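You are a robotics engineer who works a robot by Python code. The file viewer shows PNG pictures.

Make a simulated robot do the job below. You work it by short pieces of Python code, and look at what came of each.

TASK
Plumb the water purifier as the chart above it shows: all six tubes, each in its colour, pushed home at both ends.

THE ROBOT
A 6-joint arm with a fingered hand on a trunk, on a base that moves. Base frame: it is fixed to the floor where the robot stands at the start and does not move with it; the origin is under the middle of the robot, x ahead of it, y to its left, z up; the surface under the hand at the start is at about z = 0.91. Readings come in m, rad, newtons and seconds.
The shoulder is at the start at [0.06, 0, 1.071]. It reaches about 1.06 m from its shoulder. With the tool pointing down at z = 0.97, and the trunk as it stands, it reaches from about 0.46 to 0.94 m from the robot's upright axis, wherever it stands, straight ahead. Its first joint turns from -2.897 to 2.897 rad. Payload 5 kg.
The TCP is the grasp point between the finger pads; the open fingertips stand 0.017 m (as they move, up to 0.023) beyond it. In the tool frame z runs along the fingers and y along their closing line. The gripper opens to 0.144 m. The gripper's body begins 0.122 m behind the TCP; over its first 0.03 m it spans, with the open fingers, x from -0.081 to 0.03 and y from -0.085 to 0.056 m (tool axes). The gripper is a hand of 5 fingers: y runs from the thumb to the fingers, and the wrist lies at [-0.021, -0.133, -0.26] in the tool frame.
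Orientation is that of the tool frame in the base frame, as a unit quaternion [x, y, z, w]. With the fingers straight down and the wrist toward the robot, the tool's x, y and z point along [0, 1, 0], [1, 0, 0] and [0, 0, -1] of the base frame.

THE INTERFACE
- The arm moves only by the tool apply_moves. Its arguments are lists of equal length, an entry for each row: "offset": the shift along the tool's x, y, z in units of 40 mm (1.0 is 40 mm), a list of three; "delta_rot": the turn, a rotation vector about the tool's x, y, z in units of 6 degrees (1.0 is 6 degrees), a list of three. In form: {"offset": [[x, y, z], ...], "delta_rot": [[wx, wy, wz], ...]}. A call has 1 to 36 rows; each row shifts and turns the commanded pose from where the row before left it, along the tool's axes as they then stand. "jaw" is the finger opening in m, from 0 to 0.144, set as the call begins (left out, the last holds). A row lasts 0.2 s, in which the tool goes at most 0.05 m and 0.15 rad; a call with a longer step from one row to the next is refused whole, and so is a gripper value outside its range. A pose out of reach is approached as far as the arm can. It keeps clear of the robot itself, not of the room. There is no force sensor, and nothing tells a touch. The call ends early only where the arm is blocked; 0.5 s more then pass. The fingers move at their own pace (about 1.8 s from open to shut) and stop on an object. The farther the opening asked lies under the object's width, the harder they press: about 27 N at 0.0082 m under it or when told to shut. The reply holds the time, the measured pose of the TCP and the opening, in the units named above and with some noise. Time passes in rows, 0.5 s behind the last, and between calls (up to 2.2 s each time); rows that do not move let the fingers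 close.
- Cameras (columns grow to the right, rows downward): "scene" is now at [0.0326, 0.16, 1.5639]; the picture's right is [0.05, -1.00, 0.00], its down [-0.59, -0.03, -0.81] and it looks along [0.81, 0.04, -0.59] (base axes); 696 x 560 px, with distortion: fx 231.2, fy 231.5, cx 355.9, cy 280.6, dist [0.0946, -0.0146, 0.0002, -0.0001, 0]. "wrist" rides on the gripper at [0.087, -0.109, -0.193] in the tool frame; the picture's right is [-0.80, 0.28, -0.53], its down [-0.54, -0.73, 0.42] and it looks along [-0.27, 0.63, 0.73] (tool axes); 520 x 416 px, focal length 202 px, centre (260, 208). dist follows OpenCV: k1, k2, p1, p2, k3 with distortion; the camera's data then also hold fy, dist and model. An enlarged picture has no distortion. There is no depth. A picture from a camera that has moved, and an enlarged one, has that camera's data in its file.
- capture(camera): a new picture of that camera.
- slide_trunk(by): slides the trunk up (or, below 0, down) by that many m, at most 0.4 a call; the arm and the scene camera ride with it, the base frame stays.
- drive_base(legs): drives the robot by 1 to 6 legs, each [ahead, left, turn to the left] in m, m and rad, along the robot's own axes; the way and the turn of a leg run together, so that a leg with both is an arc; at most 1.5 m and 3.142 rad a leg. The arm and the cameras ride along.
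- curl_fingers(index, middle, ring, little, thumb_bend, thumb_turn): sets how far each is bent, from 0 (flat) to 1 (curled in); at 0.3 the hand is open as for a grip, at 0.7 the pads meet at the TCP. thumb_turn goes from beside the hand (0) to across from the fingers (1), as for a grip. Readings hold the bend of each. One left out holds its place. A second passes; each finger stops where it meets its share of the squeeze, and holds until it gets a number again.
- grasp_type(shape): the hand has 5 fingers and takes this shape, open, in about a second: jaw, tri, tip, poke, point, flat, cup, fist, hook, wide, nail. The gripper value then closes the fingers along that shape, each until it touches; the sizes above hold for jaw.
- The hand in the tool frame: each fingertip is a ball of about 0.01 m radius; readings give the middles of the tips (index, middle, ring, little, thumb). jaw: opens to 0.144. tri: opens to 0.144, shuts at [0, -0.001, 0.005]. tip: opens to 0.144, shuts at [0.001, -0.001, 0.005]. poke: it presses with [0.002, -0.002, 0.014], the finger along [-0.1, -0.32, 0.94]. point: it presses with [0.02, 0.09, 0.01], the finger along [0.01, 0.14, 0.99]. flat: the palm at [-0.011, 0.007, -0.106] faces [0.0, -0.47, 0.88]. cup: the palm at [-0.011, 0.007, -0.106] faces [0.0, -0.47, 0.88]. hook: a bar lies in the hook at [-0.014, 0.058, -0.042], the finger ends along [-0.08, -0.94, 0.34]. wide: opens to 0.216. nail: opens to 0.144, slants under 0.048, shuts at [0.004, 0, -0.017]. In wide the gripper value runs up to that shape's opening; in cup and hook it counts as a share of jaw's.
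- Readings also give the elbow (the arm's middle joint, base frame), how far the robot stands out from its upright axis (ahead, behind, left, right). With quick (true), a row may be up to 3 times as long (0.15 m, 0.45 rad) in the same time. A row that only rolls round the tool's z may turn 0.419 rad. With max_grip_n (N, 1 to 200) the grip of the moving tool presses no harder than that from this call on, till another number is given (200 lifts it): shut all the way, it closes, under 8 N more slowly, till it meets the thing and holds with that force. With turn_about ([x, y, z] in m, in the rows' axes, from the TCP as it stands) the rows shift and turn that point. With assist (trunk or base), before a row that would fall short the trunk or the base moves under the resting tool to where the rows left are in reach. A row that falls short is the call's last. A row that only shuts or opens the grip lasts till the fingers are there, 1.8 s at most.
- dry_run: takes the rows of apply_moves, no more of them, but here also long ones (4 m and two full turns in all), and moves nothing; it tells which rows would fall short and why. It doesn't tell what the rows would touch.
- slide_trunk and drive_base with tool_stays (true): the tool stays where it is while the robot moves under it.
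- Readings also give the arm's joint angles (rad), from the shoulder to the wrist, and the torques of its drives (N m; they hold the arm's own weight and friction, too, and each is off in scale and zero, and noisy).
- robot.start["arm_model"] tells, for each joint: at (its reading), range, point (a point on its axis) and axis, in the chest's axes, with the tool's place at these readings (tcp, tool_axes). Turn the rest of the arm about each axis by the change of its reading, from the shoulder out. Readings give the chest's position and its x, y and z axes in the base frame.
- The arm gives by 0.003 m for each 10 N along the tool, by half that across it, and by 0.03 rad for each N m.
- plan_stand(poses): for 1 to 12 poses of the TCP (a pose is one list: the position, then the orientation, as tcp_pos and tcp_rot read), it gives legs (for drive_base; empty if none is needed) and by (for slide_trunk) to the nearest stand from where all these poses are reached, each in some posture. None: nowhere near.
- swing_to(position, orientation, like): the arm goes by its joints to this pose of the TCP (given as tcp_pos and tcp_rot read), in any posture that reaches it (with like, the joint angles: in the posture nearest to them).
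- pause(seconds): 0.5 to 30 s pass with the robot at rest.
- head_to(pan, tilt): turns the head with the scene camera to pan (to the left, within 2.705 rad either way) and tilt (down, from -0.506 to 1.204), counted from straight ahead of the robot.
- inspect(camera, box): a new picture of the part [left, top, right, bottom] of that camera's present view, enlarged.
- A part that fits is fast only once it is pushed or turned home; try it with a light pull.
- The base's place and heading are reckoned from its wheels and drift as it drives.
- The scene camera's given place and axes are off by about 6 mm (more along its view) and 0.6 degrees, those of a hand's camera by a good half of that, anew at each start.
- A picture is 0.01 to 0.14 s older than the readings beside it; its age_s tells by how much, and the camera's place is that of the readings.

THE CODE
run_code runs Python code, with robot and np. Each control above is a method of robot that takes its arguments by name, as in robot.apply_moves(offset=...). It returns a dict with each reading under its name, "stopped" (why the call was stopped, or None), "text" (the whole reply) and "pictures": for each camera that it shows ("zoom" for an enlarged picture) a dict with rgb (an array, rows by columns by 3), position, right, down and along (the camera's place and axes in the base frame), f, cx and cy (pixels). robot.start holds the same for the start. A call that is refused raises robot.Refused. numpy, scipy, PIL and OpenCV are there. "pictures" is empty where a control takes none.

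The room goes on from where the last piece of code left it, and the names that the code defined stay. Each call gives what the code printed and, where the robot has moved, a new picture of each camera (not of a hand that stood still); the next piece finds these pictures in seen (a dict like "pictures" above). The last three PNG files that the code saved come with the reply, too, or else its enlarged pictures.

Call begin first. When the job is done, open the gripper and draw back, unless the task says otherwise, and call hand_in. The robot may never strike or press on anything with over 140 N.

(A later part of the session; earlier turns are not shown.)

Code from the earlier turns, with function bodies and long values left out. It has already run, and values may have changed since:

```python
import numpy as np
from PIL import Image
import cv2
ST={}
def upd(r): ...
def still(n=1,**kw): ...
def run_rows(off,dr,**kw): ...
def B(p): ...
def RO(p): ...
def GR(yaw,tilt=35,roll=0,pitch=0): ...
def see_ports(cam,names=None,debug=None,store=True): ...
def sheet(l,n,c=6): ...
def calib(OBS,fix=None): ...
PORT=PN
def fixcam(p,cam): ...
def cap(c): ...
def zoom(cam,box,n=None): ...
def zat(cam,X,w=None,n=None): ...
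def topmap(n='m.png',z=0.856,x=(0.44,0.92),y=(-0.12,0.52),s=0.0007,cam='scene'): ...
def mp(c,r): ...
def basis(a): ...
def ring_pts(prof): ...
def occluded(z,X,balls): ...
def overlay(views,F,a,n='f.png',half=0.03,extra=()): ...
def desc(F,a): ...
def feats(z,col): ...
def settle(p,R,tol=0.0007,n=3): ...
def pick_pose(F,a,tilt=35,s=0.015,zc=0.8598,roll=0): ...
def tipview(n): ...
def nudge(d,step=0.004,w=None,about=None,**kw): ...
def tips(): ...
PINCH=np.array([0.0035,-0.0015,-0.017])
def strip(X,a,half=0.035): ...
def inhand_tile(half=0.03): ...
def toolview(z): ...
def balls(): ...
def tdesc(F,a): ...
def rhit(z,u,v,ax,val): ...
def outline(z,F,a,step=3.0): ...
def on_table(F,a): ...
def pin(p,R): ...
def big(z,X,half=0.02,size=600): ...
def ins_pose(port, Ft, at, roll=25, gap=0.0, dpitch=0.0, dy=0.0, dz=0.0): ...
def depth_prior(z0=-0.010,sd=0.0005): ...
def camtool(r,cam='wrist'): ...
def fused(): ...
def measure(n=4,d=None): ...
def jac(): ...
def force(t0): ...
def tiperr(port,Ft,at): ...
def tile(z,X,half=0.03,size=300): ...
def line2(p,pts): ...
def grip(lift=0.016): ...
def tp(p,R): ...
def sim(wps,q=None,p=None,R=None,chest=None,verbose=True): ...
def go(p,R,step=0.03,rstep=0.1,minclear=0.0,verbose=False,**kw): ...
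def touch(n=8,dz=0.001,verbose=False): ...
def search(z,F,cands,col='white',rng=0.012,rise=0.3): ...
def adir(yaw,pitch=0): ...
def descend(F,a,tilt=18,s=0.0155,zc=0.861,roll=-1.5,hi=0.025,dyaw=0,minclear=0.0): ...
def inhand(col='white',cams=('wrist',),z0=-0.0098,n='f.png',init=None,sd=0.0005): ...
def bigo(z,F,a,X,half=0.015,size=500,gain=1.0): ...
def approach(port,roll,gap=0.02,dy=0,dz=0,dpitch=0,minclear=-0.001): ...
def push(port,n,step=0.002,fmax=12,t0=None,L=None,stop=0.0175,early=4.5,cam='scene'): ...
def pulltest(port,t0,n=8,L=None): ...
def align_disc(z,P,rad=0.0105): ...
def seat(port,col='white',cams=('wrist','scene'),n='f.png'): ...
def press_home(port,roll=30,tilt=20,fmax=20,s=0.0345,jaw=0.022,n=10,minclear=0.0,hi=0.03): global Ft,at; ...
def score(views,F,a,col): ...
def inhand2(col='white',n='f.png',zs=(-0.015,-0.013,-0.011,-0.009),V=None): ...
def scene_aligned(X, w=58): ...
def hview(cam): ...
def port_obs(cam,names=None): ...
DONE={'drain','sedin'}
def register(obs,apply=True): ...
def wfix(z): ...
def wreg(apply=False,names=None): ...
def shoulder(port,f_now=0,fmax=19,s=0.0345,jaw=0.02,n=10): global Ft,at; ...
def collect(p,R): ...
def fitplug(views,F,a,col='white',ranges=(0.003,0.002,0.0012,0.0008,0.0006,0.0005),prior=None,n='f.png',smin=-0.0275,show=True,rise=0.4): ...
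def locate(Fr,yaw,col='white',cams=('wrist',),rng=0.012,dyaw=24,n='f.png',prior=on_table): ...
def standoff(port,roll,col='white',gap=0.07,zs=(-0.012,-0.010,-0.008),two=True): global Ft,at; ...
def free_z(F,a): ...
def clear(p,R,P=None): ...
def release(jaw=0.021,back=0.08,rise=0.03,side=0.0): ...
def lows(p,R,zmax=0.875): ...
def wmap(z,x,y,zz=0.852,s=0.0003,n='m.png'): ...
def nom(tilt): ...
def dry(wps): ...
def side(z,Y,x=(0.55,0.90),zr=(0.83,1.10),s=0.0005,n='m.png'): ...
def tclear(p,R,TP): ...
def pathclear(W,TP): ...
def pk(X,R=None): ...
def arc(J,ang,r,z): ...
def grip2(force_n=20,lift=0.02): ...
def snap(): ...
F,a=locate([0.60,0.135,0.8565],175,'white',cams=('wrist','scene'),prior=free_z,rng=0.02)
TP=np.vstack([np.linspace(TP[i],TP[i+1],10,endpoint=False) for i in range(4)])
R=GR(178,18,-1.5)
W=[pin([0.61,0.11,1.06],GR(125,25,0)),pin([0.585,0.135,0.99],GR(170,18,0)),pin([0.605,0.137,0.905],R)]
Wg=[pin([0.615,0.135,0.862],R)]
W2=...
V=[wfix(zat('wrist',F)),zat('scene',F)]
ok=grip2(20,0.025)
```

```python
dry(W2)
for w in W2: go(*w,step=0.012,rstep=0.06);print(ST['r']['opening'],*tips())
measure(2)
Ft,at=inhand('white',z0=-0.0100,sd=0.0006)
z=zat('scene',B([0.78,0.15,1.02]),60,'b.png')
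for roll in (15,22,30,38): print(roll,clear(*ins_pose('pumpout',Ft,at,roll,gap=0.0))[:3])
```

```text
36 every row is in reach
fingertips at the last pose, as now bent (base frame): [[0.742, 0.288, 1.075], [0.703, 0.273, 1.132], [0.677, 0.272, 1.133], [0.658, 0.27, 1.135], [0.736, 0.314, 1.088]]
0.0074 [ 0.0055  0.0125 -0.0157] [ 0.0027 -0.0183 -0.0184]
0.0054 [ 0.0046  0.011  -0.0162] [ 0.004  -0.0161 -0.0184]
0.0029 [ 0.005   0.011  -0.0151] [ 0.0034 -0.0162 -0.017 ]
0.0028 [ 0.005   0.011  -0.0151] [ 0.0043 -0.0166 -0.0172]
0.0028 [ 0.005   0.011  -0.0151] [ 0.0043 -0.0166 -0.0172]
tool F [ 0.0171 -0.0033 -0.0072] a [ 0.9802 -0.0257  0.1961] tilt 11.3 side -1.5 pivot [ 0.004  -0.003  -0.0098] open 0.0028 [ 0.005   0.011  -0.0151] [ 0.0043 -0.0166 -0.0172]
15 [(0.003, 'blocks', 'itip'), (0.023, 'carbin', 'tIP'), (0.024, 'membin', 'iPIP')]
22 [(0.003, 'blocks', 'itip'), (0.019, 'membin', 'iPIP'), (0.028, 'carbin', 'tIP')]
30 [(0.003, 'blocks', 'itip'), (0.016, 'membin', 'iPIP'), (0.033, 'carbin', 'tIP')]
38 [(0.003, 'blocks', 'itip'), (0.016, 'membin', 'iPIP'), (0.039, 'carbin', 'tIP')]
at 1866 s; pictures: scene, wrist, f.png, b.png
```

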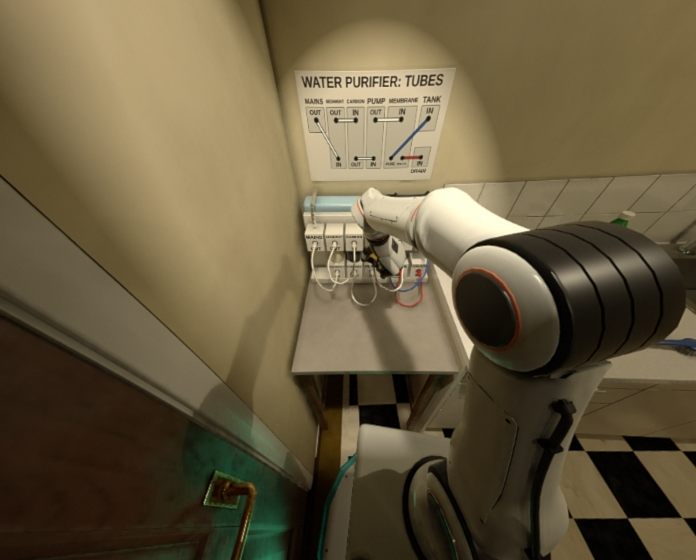

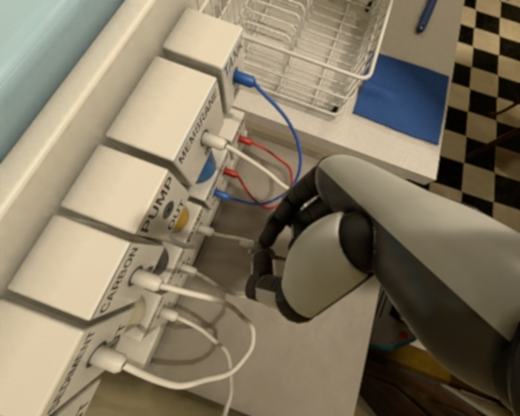

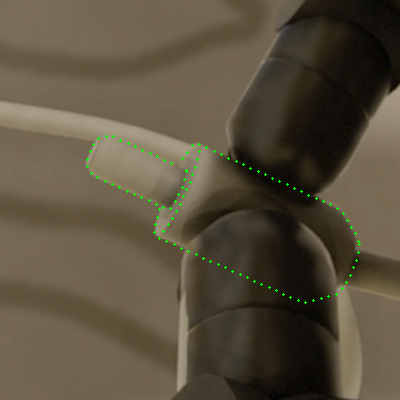

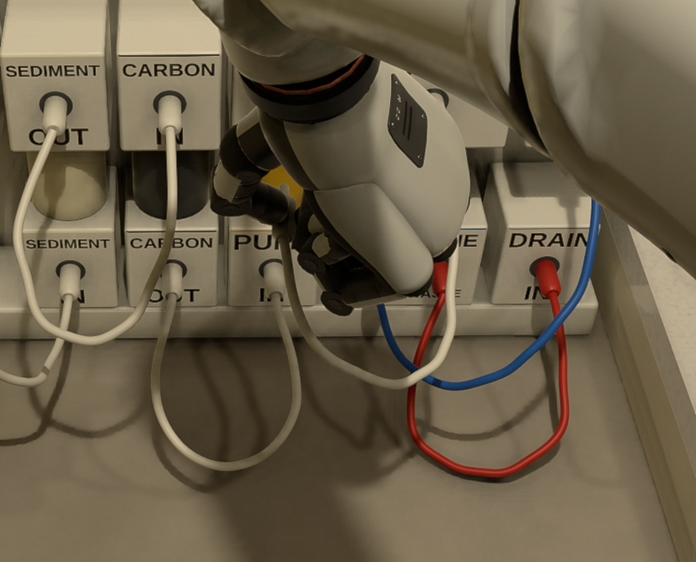

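```python
standoff('pumpout',26,'white',gap=0.05)
```

```text
q [-0.33  0.45  0.    1.41 -0.64  1.4   1.57] err 0.000 dq 0.20 min|q6| 1.24 margin 0.95 [(0.037, 'membin', 'iPIP'), (0.046, 'carbin', 'tIP')]
scene shift px [[-0.1, 1.1], [-0.4, 1.0], [-0.1, 0.9], [-0.1, 0.8]]
tool F [ 0.0171 -0.0031 -0.0069] a [ 0.9779 -0.0172  0.2083] tilt 12.0 side -1.0 pivot [ 0.004  -0.0028 -0.0097] open 0.003 [ 0.005   0.011  -0.0151] [ 0.0034 -0.0157 -0.0168]
[2.31 2.6 ] tool F [ 0.0166 -0.0023 -0.0057] a [ 0.9768 -0.0186  0.2135] tilt 12.3 side -1.1 pivot [ 0.004  -0.0021 -0.0085]
[2.3 2.6] tool F [ 0.0166 -0.0024 -0.0058] a [ 0.9766 -0.0187  0.2141] tilt 12.4 side -1.1 pivot [ 0.004  -0.0021 -0.0085]
[2.3 2.6] tool F [ 0.0166 -0.0024 -0.0058] a [ 0.9767 -0.0185  0.2139] tilt 12.4 side -1.1 pivot [ 0.004  -0.0021 -0.0086]
open 0.003 [ 0.005   0.011  -0.0151] [ 0.0034 -0.0157 -0.0168]
(array([-0.0371, -0.0009, -0.0014]), array([ 0.3049, -0.9733])) wrist only (array([-0.0369, -0.0009,  0.0001]), array([ 0.0986, -0.7357]))
q [-0.32  0.59  0.    1.2  -0.67  1.46  1.52] err 0.000 dq 0.11 min|q6| 1.43 margin 1.17 [(0.003, 'blocks', 'itip'), (0.017, 'membin', 'iPIP')]
at 1872 s; pictures: scene, wrist, g.png, f.png, a.png
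```

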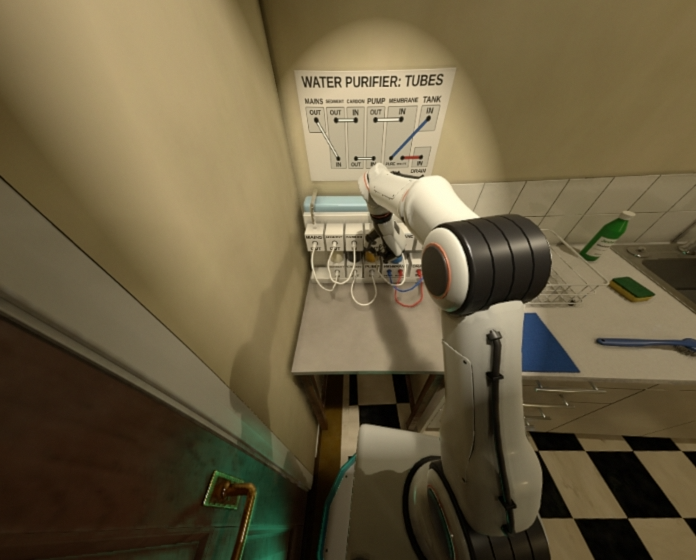

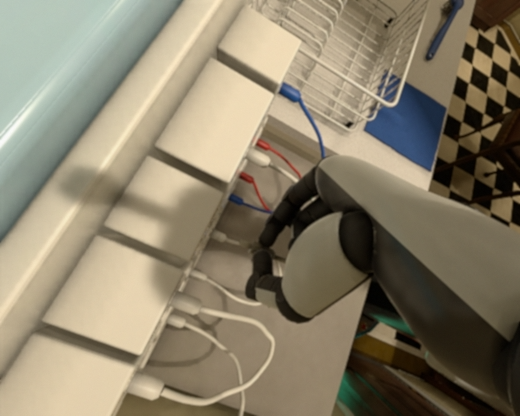

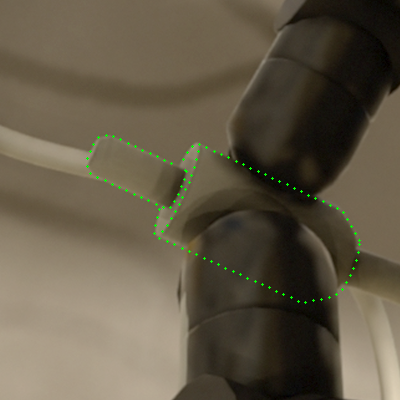

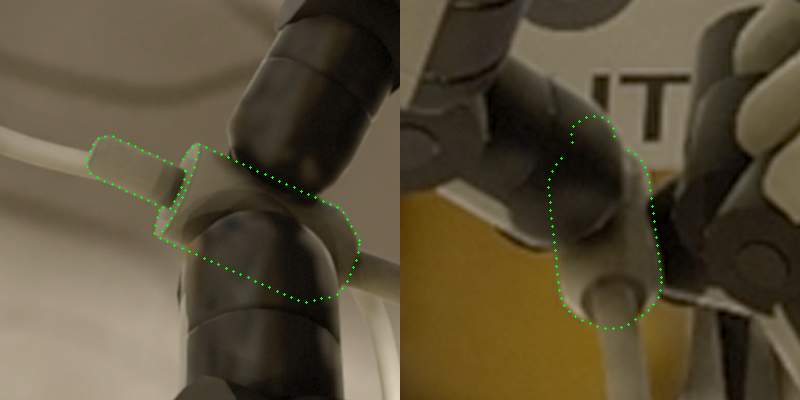

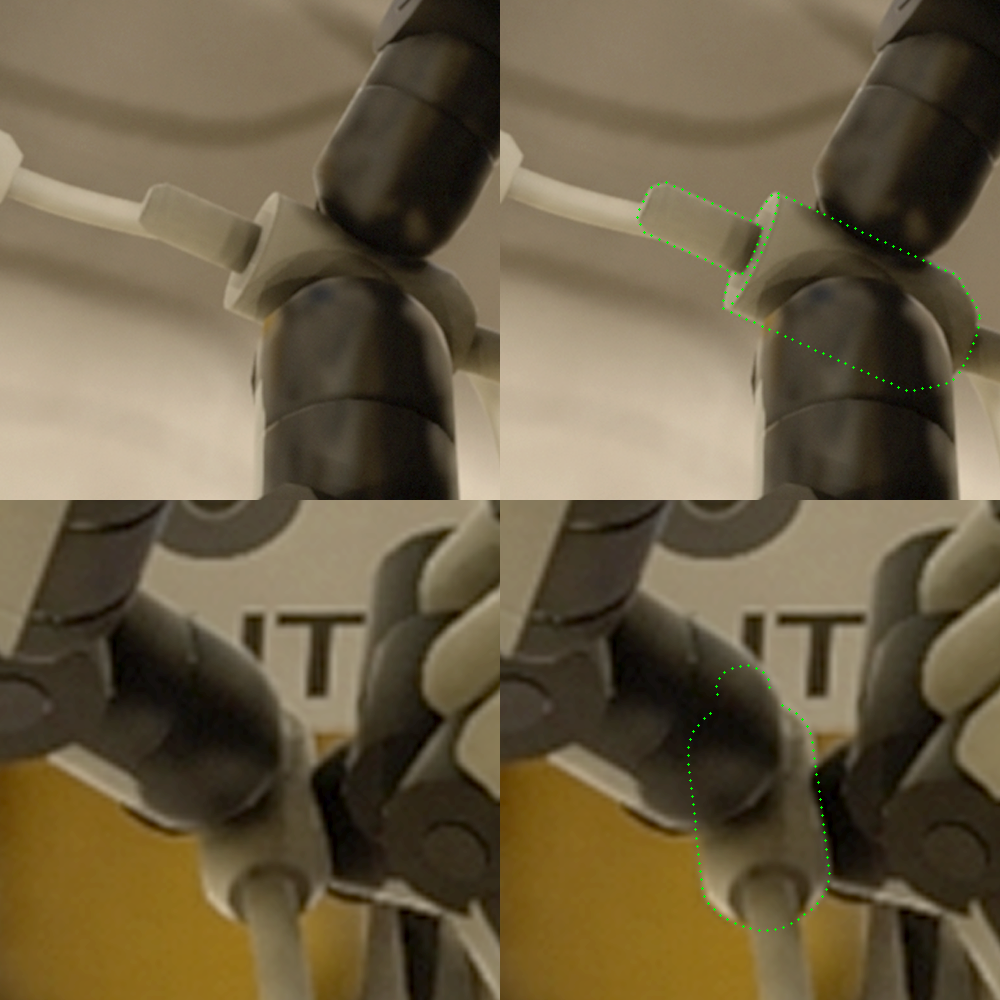

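```python
Ft=0.7*Ft+0.3*ST['w1'][0]
t0=approach('pumpout',26,dpitch=-1)
L=[];e,f=push('pumpout',11,t0=t0,fmax=13,stop=0.0145,L=L);sheet(L,'a.png',5)
```

```text
before [-5.3 -0.8 -1.4] [-0.2  0.8]
0 tip mm [-0.6  1.9  1. ] F [-0.1  0.   0.4] 0.003 [ 0.005   0.011  -0.0151] [ 0.0034 -0.0157 -0.0168]
1 tip mm [0.5 1.  1.5] F [-0.1 -0.   0.7] 0.003 [ 0.005   0.011  -0.0151] [ 0.0034 -0.0157 -0.0168]
2 tip mm [ 2.9 -0.3  0.8] F [1.5 0.6 0.8] 0.0031 [ 0.005   0.011  -0.0151] [ 0.003  -0.0165 -0.0182]
3 tip mm [ 3.7 -0.4  0.3] F [3.  0.1 3.6] 0.0029 [ 0.0061  0.0108 -0.0152] [ 0.0039 -0.015  -0.018 ]
4 tip mm [6.1 0.5 0.2] F [2.3 2.  4.5] 0.0029 [ 0.0061  0.0108 -0.0152] [ 0.0039 -0.015  -0.018 ]
5 tip mm [8.  0.1 0.1] F [3.5 0.1 0.7] 0.0029 [ 0.0047  0.0108 -0.0143] [ 0.0029 -0.0164 -0.0179]
6 tip mm [ 8.1  0.4 -0.3] F [6.3 0.3 1.5] 0.0029 [ 0.0047  0.0108 -0.0143] [ 0.0029 -0.0164 -0.0179]
7 tip mm [10.7  0.5 -0. ] F [8.9 1.4 1.7] 0.0029 [ 0.0047  0.0108 -0.0143] [ 0.0029 -0.0164 -0.0179]
8 tip mm [10.2 -0.3 -0.1] F [11.2  0.3  2.4] 0.0029 [ 0.0047  0.0108 -0.0143] [ 0.0029 -0.0164 -0.0179]
9 tip mm [14.8 -0.6 -0. ] F [ 7.9 -0.5  2.6] 0.0029 [ 0.0047  0.0108 -0.0143] [ 0.0029 -0.0164 -0.0179]
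at 1887 s; pictures: scene, wrist, a.png
```

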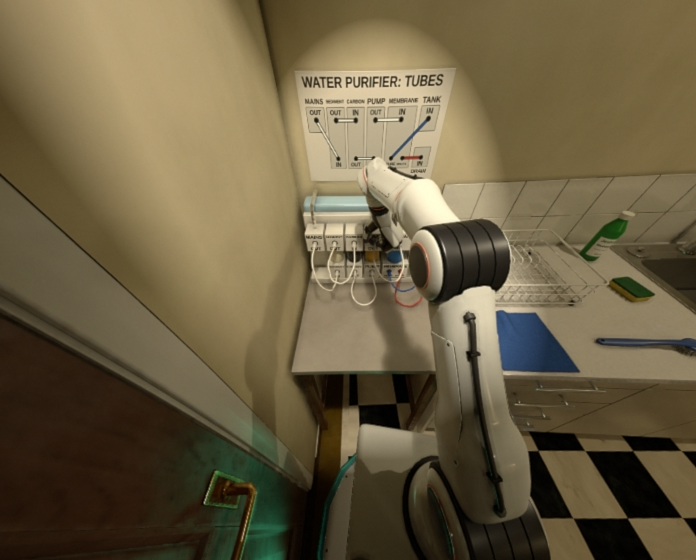

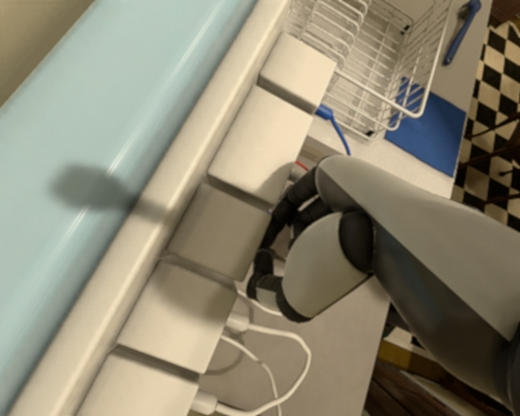

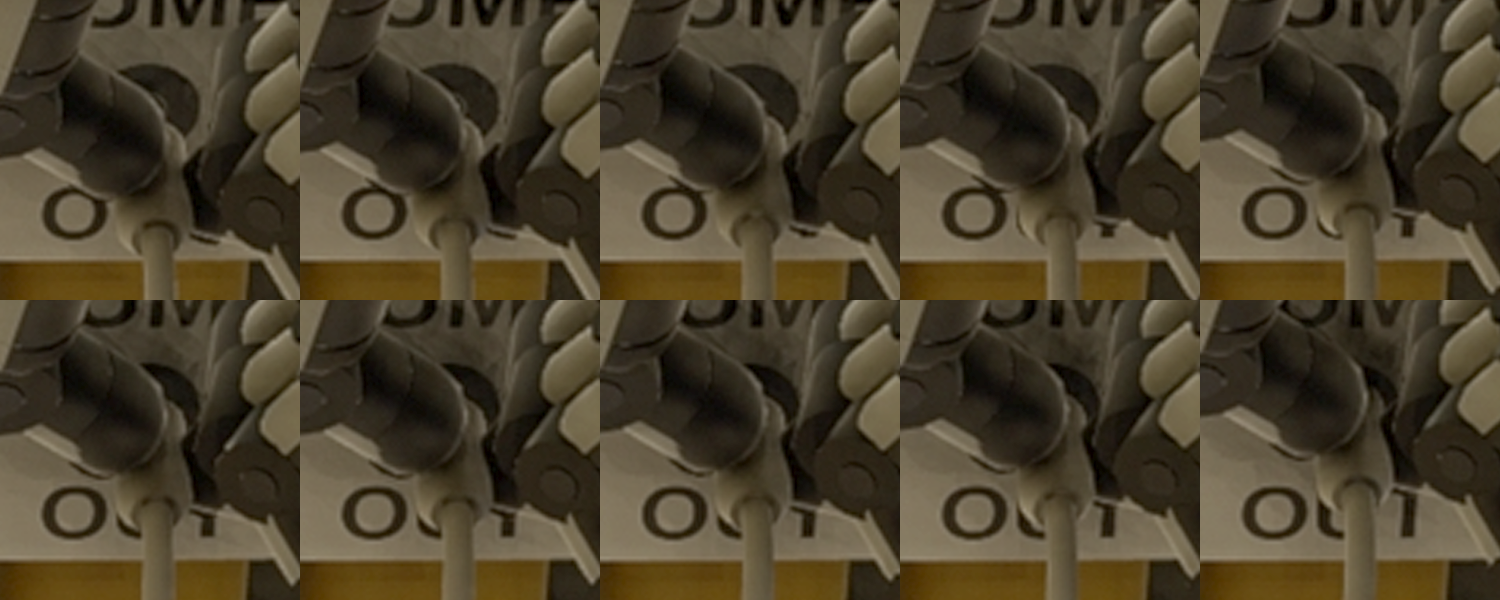

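```python
Fb,ab=Ft.copy(),at.copy()
shoulder('pumpout',f[0],jaw=0.019)
r=still(3,jaw=0.02,max_grip_n=5)
Ft=np.array([0.004,-0.0022,-0.0135])+0.016*at
measure(2);e,an=tiperr('pumpout',Ft,at);nudge(B([0.0135-e[0],-e[1],-e[2]]),step=0.004);measure(2);print(tiperr('pumpout',Ft,at))
r=still(3,jaw=0.0,max_grip_n=15);print('shut',r['opening'],*tips());t0=np.array(still(1)['joint torques'])
L=[];P=PORT['pumpout']
for i in range(5):
    nudge(B([-0.001,0,0]));r=still(1);ST['p'],ST['R']=fused();f=force(t0);print(i,(tiperr('pumpout',Ft,at)[0]*1000).round(1),f.round(1),r['opening'])
    L.append(tile(zat('scene',P),P+B([-0.015,0,0])))
    if f[0]<-5: break
nudge(B([0.001*(i+1),0,0]));still(1);print(force(t0).round(1));sheet(L,'a.png',5)
```

```text
open 0.0184 [ 0.0037  0.0198 -0.0145] [ 0.0027 -0.0212 -0.0168]
shut 0.0 [ 0.0047  0.0083 -0.0154] [ 0.0041 -0.0132 -0.0167] [1.  0.3 1.4]
0 tip mm [12.  -0.2  1.4] F [3.7 0.2 1.4] 0.0 [ 0.0047  0.0083 -0.0154] [ 0.0024 -0.013  -0.0165]
1 tip mm [13.1 -0.5  1.5] F [5.8 0.1 1.7] 0.0 [ 0.005   0.0087 -0.0153] [ 0.0036 -0.0135 -0.0177]
2 tip mm [14.3 -0.9  1.2] F [9.2 0.4 2. ] 0.0 [ 0.005   0.0087 -0.0153] [ 0.0026 -0.0129 -0.0165]
3 tip mm [14.7 -0.7  1.4] F [10.6  1.6  2.1] 0.0 [ 0.0048  0.0097 -0.0144] [ 0.0026 -0.0129 -0.0165]
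4 tip mm [14.7 -0.9  1.1] F [12.6  2.1  2.3] 0.0 [ 0.0048  0.0097 -0.0144] [ 0.0007 -0.0124 -0.0169]
5 tip mm [16.2 -0.3  1.8] F [14.7  2.3  2.2] 0.0 [ 0.0048  0.0097 -0.0144] [ 0.0007 -0.0124 -0.0169]
6 tip mm [16.6 -1.5  1.6] F [15.5  2.2  2.5] 0.0 [ 0.0048  0.0097 -0.0144] [ 0.0011 -0.0136 -0.0176]
7 tip mm [17.  -2.   1.5] F [18.   2.4  2.5] 0.0 [ 0.0048  0.0097 -0.0144] [-0.0006 -0.0137 -0.018 ]
8 tip mm [18.1 -2.3  2. ] F [20.   2.5  3.1] 0.0 [ 0.0048  0.0097 -0.0144] [-0.001  -0.0139 -0.0181]
unloaded [6.5 2.3 2.1]
(array([ 0.013 ,  0.    , -0.0002]), array([0.0059, 0.0165]))
shut 0.008 [ 0.0051  0.0121 -0.0166] [ 0.0033 -0.0167 -0.0179]
0 [13.2  0.2 -0.9] [-0.7  1.   0. ] 0.0078
1 [12.9  0.2 -0.9] [-3.   1.3 -0.2] 0.0078
2 [12.9  0.5 -1. ] [-5.2  1.  -1.4] 0.0078
[ 1.5  1.1 -2.5]
at 1917 s; pictures: scene, wrist, a.png
```

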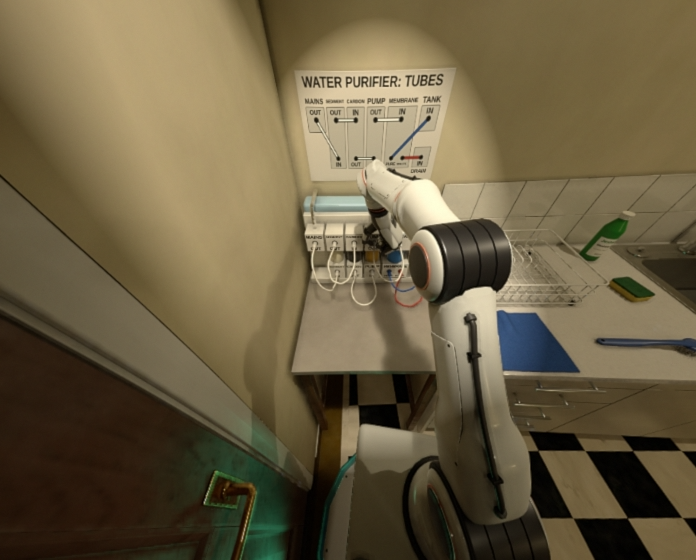

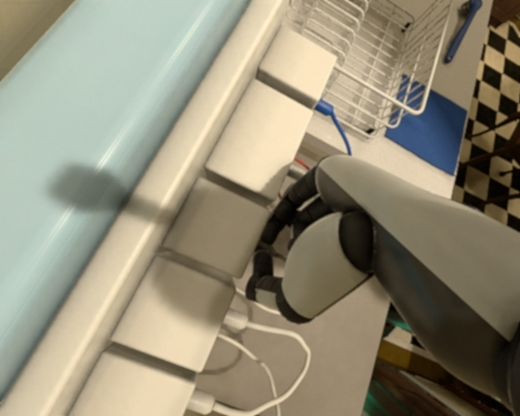

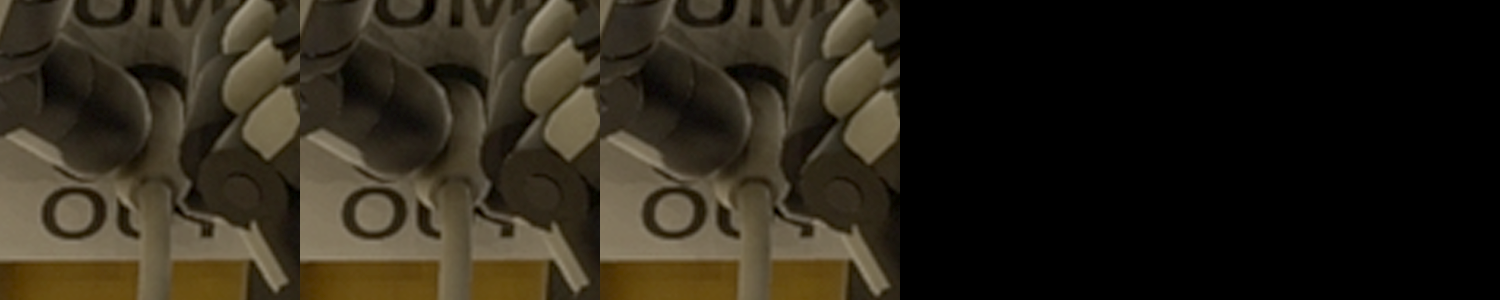

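```python
for i in range(4):
    nudge(B([0.001,0,0]));still(1);f=force(t0);print(f.round(1))
    if f[0]>7: break
nudge(B([-0.0003*f[0],0,0]));ST['p'],ST['R']=fused()
release(jaw=0.021,back=0.06,rise=0.045)
go(*pin([0.755,0.11,1.15],GR(30,30,40)),verbose=True);measure(2)
RES={};RES['pumpout']=seat('pumpout','white',n='g.png');DONE.add('pumpout')
RES['membin']=seat('membin','white',n='h.png');RES['carbin']=seat('carbin','white',n='f.png')
```

```text
[ 2.9  0.7 -0.8]
[ 4.9  1.  -0.3]
[ 5.8  2.4 -1.3]
[ 7.6  1.5 -1.6]
released 0.0224 [ 0.0044  0.0209 -0.0151] [ 0.0021 -0.0221 -0.0183]
q [0.02 0.09 0.   1.79 0.   1.1  0.78] err 0.000 dq 0.17 min|q6| 1.10 margin 0.77 [(0.082, 'membin', 'iDIP'), (0.091, 'blocks', 'iDIP')]
pumpout gap mm {'wrist': np.float64(0.8), 'scene': np.float64(1.3)}
membin gap mm {'wrist': np.float64(0.5), 'scene': np.float64(-2.0)}
carbin gap mm {'wrist': np.float64(0.7), 'scene': np.float64(1.2)}
at 1931 s; pictures: scene, wrist, g.png, h.png, f.png
```

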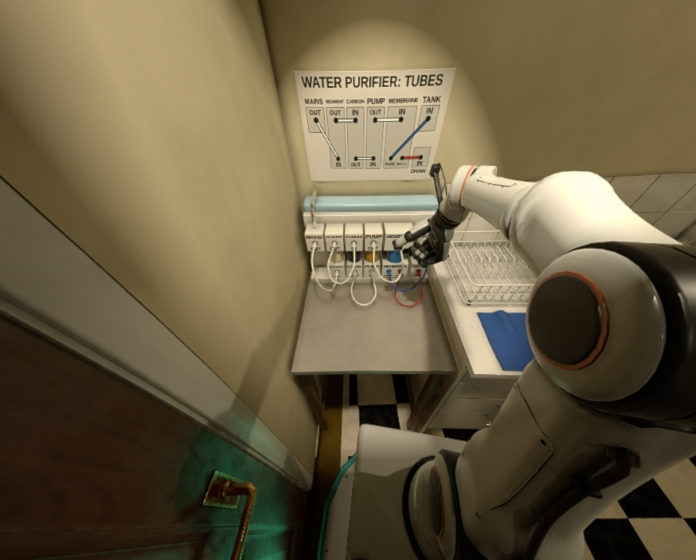

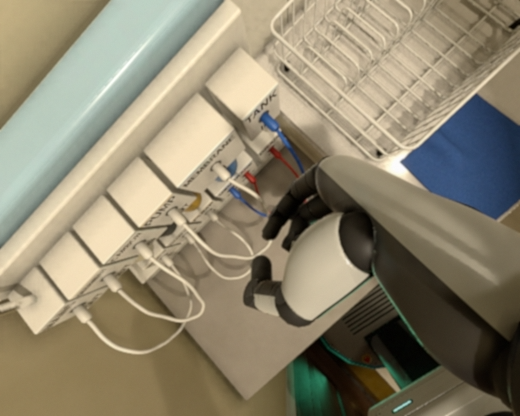

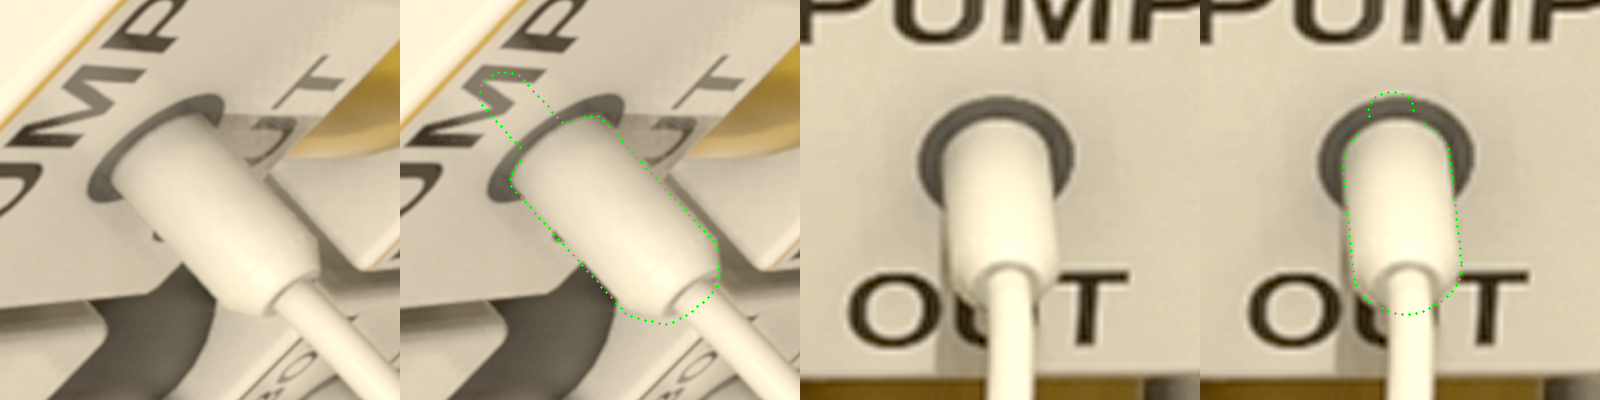

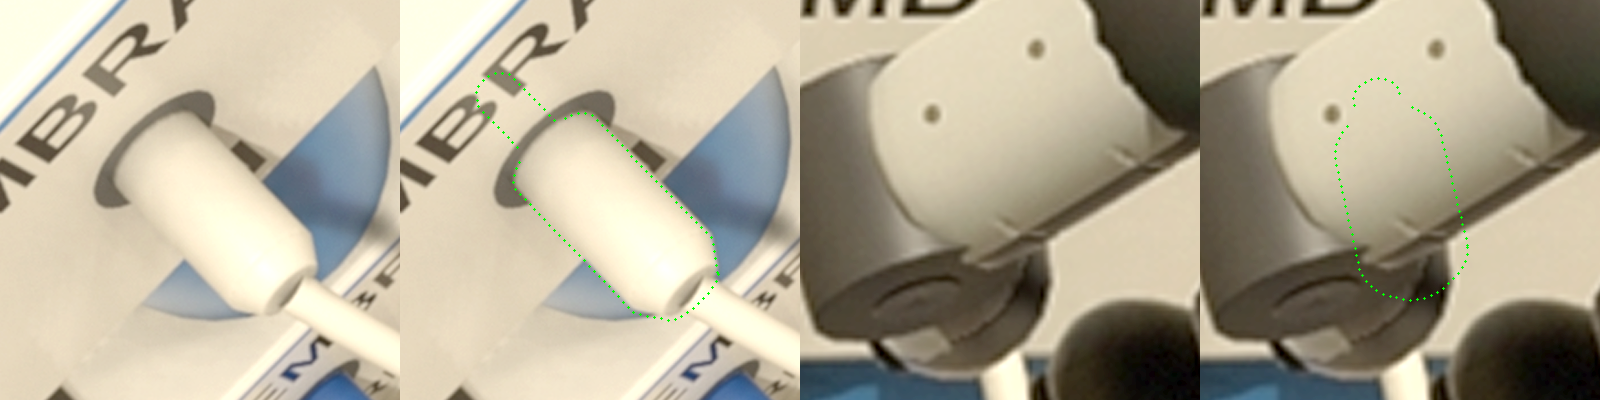

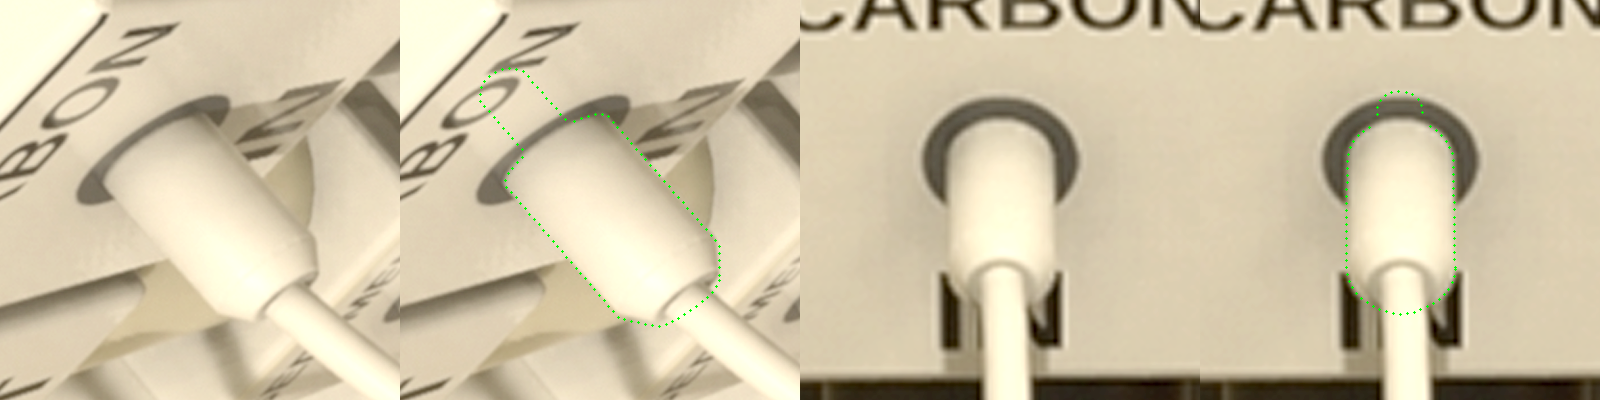

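```python
COL={k:'white' for k in PORT};COL.update(pure='blue',tank='blue',waste='red',drain='red')
T={}
def chk(names):
    for k in names:
        o=seat(k,COL[k],cams=('wrist',),n='t.png');RES[k]=o;T[k]=cv2.putText(np.array(Image.open('t.png'))[:400,:400].copy(),'%s %.1f'%(k,o[0]),(8,390),0,0.8,(255,0,255),2)
go(*pin([0.72,0.26,1.15],GR(30,30,40)),verbose=True);measure(2);chk(['mains','sedout','carbin'])
go(*pin([0.73,0.04,1.15],GR(25,30,38)),verbose=True);measure(2);chk(['pumpout','membin','tank'])
go(*pin([0.685,0.05,1.02],GR(25,25,30)),verbose=True);measure(2);chk(['pure','waste','drain'])
go(*pin([0.68,0.22,1.01],GR(40,25,30)),verbose=True);measure(2);chk(['sedin','carbout','pumpin'])
sheet([T[k] for k in ['mains','sedout','carbin','pumpout','membin','tank','sedin','carbout','pumpin','pure','waste','drain']],'a.png',6)
```

```text
q [-0.32  0.    0.    1.9  -0.11  1.    1.2 ] err 0.000 dq 0.07 min|q6| 1.00 margin 0.67 [(0.097, 'membin', 'iDIP'), (0.111, 'pumpout', 'iDIP')]
mains gap mm {'wrist': np.float64(0.7)}
sedout gap mm {'wrist': np.float64(0.5)}
carbin gap mm {'wrist': np.float64(0.7)}
q [ 0.14  0.03  0.    1.86 -0.    1.08  0.75] err 0.000 dq 0.06 min|q6| 1.01 margin 0.65 [(0.117, 'tank', 'iDIP'), (0.118, 'membin', 'iDIP')]
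pumpout gap mm {'wrist': np.float64(0.6)}
membin gap mm {'wrist': np.float64(0.5)}
tank gap mm {'wrist': np.float64(0.6)}
q [ 0.07  0.02  0.    2.18 -0.03  0.66  0.89] err 0.000 dq 0.09 min|q6| 0.66 margin 0.38 [(0.079, 'rack', 'lMCP'), (0.117, 'counter', 'lPIP')]
pure gap mm {'wrist': np.float64(0.7)}
waste gap mm {'wrist': np.float64(0.4)}
drain gap mm {'wrist': np.float64(1.0)}
q [-0.28  0.06  0.    2.17 -0.07  0.62  1.03] err 0.000 dq 0.06 min|q6| 0.62 margin 0.36 [(0.103, 'rack', 'lMCP'), (0.132, 'counter', 'lPIP')]
sedin gap mm {'wrist': np.float64(0.7)}
carbout gap mm {'wrist': np.float64(0.6)}
pumpin gap mm {'wrist': np.float64(0.5)}
at 1947 s; pictures: scene, wrist, t.png
```

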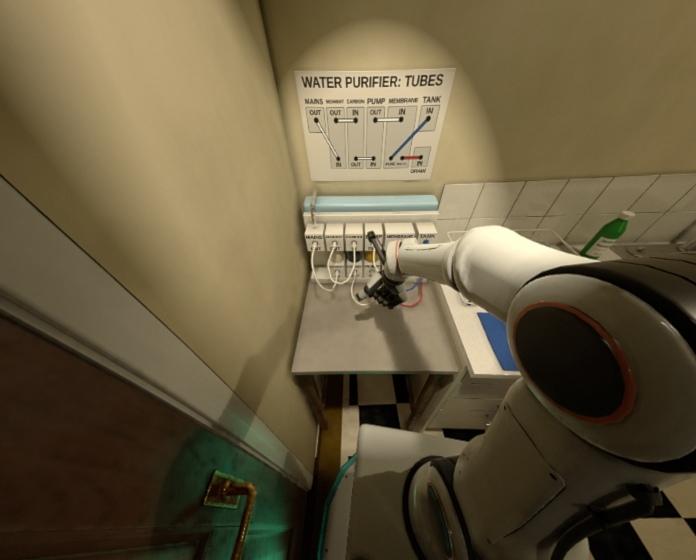

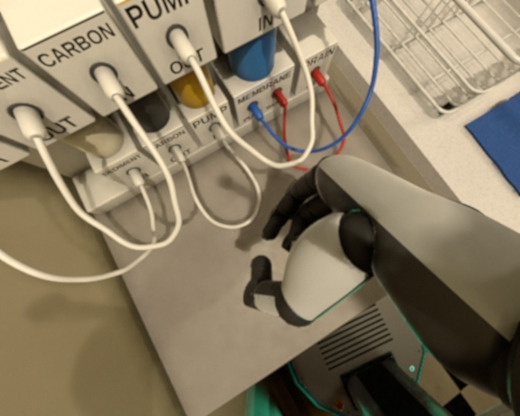

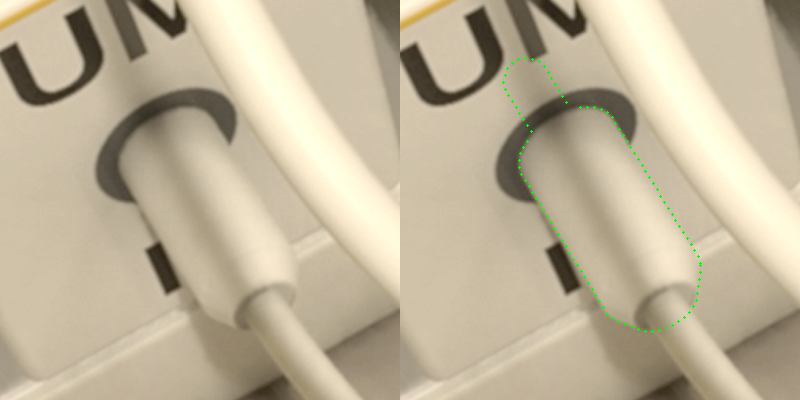

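```python
go(*pin([0.66,0.16,1.10],GR(50,28,25)),verbose=True);go(*pin([0.63,0.0,1.17],GR(70,35,15)),verbose=True)
r=still(6,jaw=0.09);print(r['opening'])
sheet([T[k] for k in ['mains','sedout','carbin','pumpout','membin','tank','sedin','carbout','pumpin','pure','waste','drain']],'s12.png',6)
z=zoom('scene',[280,60,470,190],'chart.png');z=zoom('scene',[295,200,450,325],'unit.png')
```

```text
q [-0.11 -0.15  0.    2.17  0.02  0.8   0.57] err 0.000 dq 0.12 min|q6| 0.66 margin 0.38 [(0.14, 'membin', 'iMCP'), (0.149, 'pumpout', 'iPIP')]
q [ 0.44 -0.14  0.    2.05  0.38  1.17 -0.59] err 0.000 dq 0.21 min|q6| 0.84 margin 0.39 [(0.122, 'rack', 'lPIP'), (0.158, 'membin', 'iPIP')]
0.0898
at 1953 s; pictures: scene, wrist, chart.png, unit.png
```

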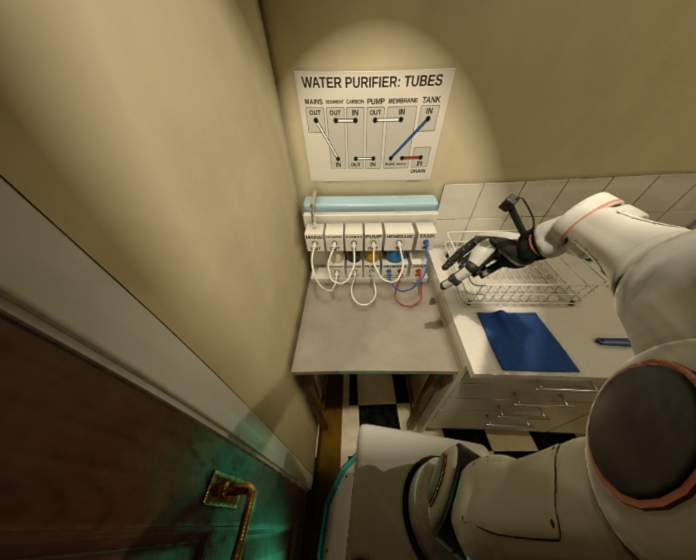

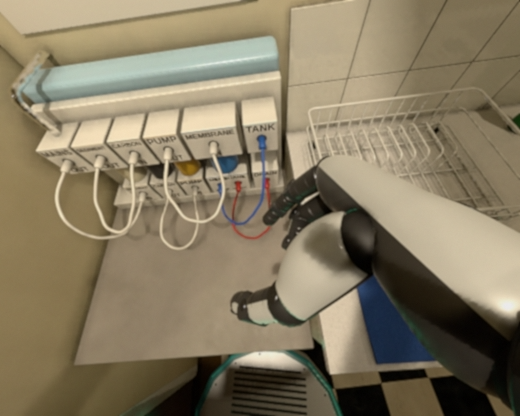

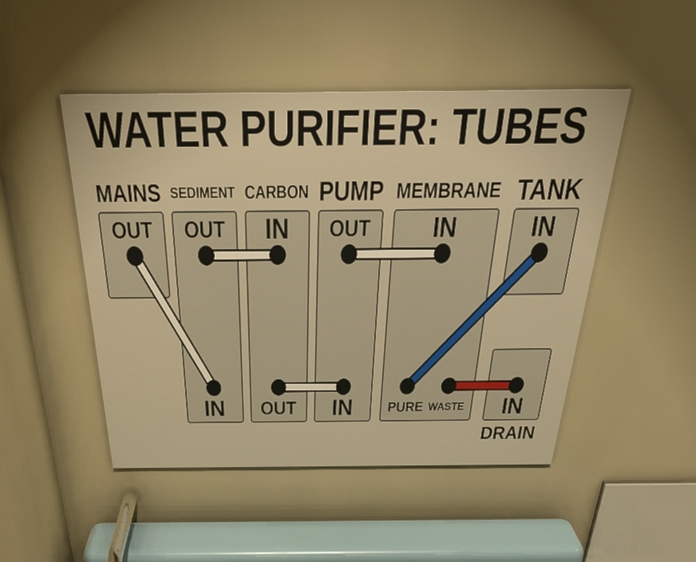

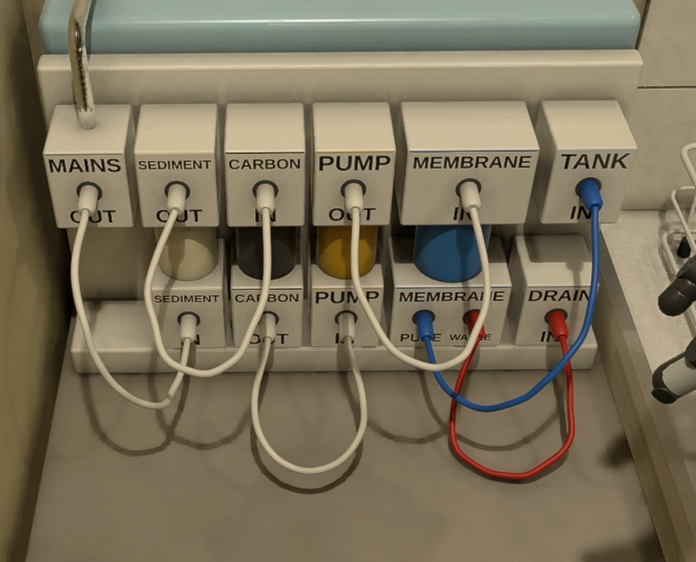

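```python
upd(robot.pause(seconds=5))
print(seat('drain','red',n='d.png'))
sheet([T[k] for k in ['mains','sedout','carbin','pumpout','membin','tank','sedin','carbout','pumpin','pure','waste','drain']],'s12.png',4)
```

```text
drain gap mm {'wrist': np.float64(1.0), 'scene': np.float64(1.2)}
[np.float64(1.0), np.float64(1.2)]
at 1958 s; pictures: scene, wrist, d.png, s12.png
```

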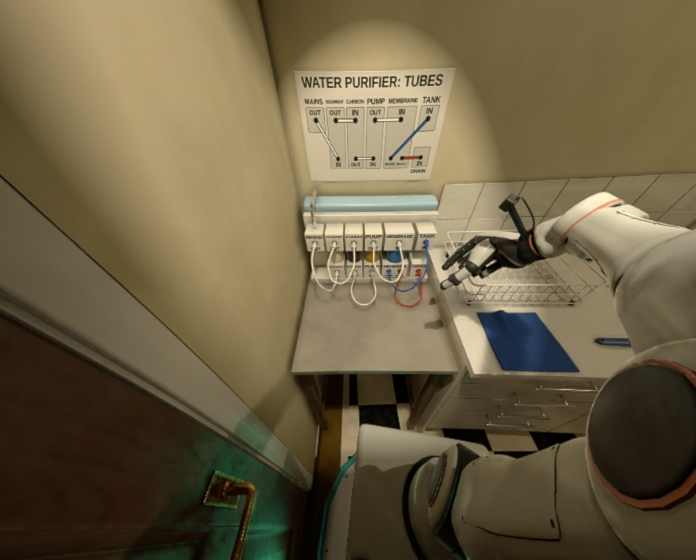

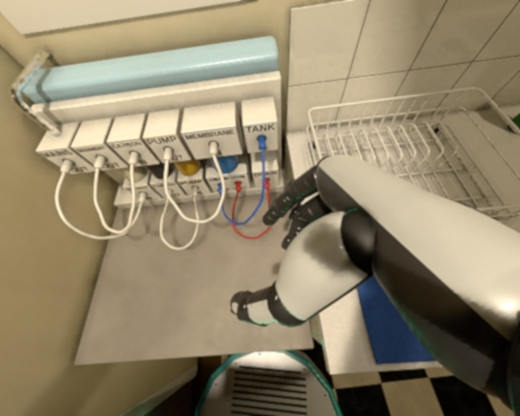

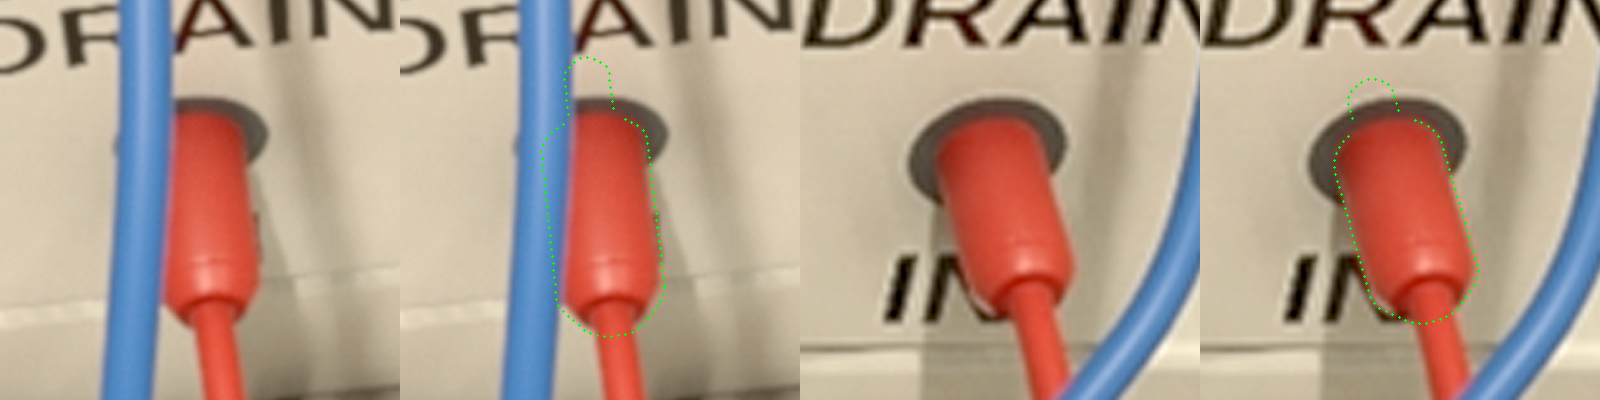

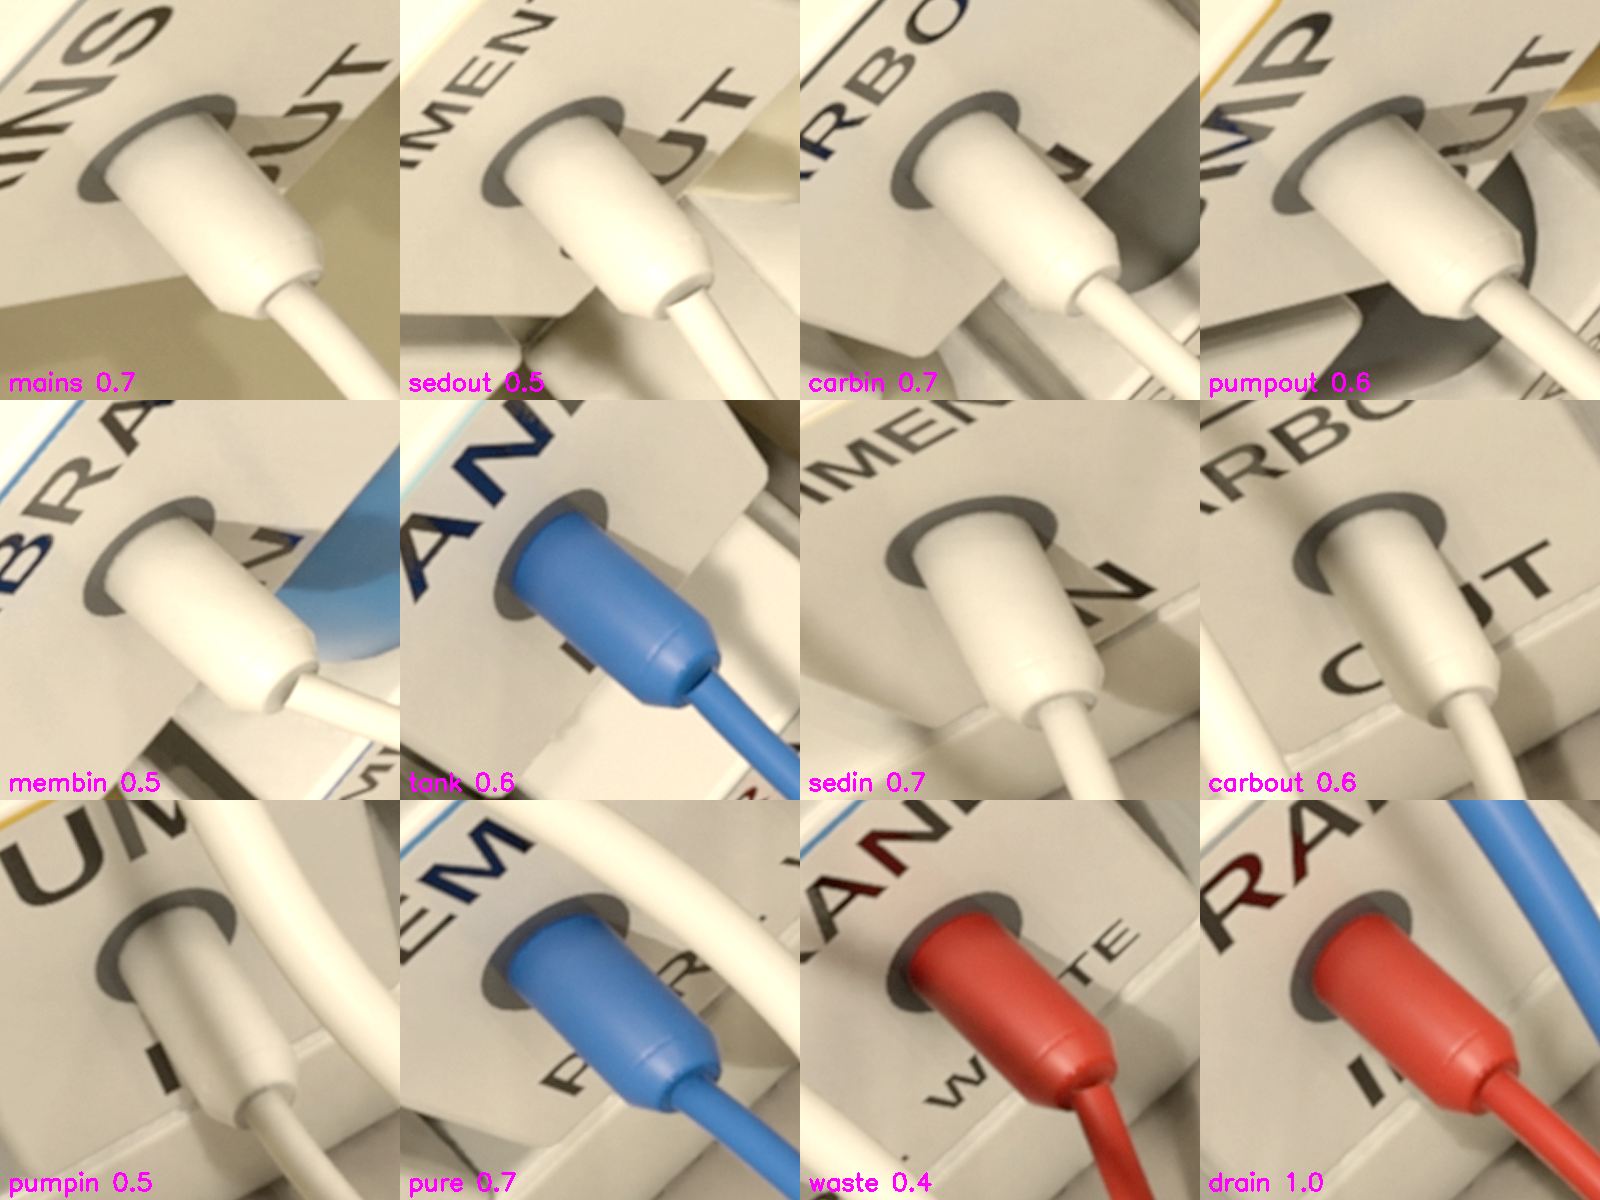

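Request:
hand_in()

```text
Handed in.
```

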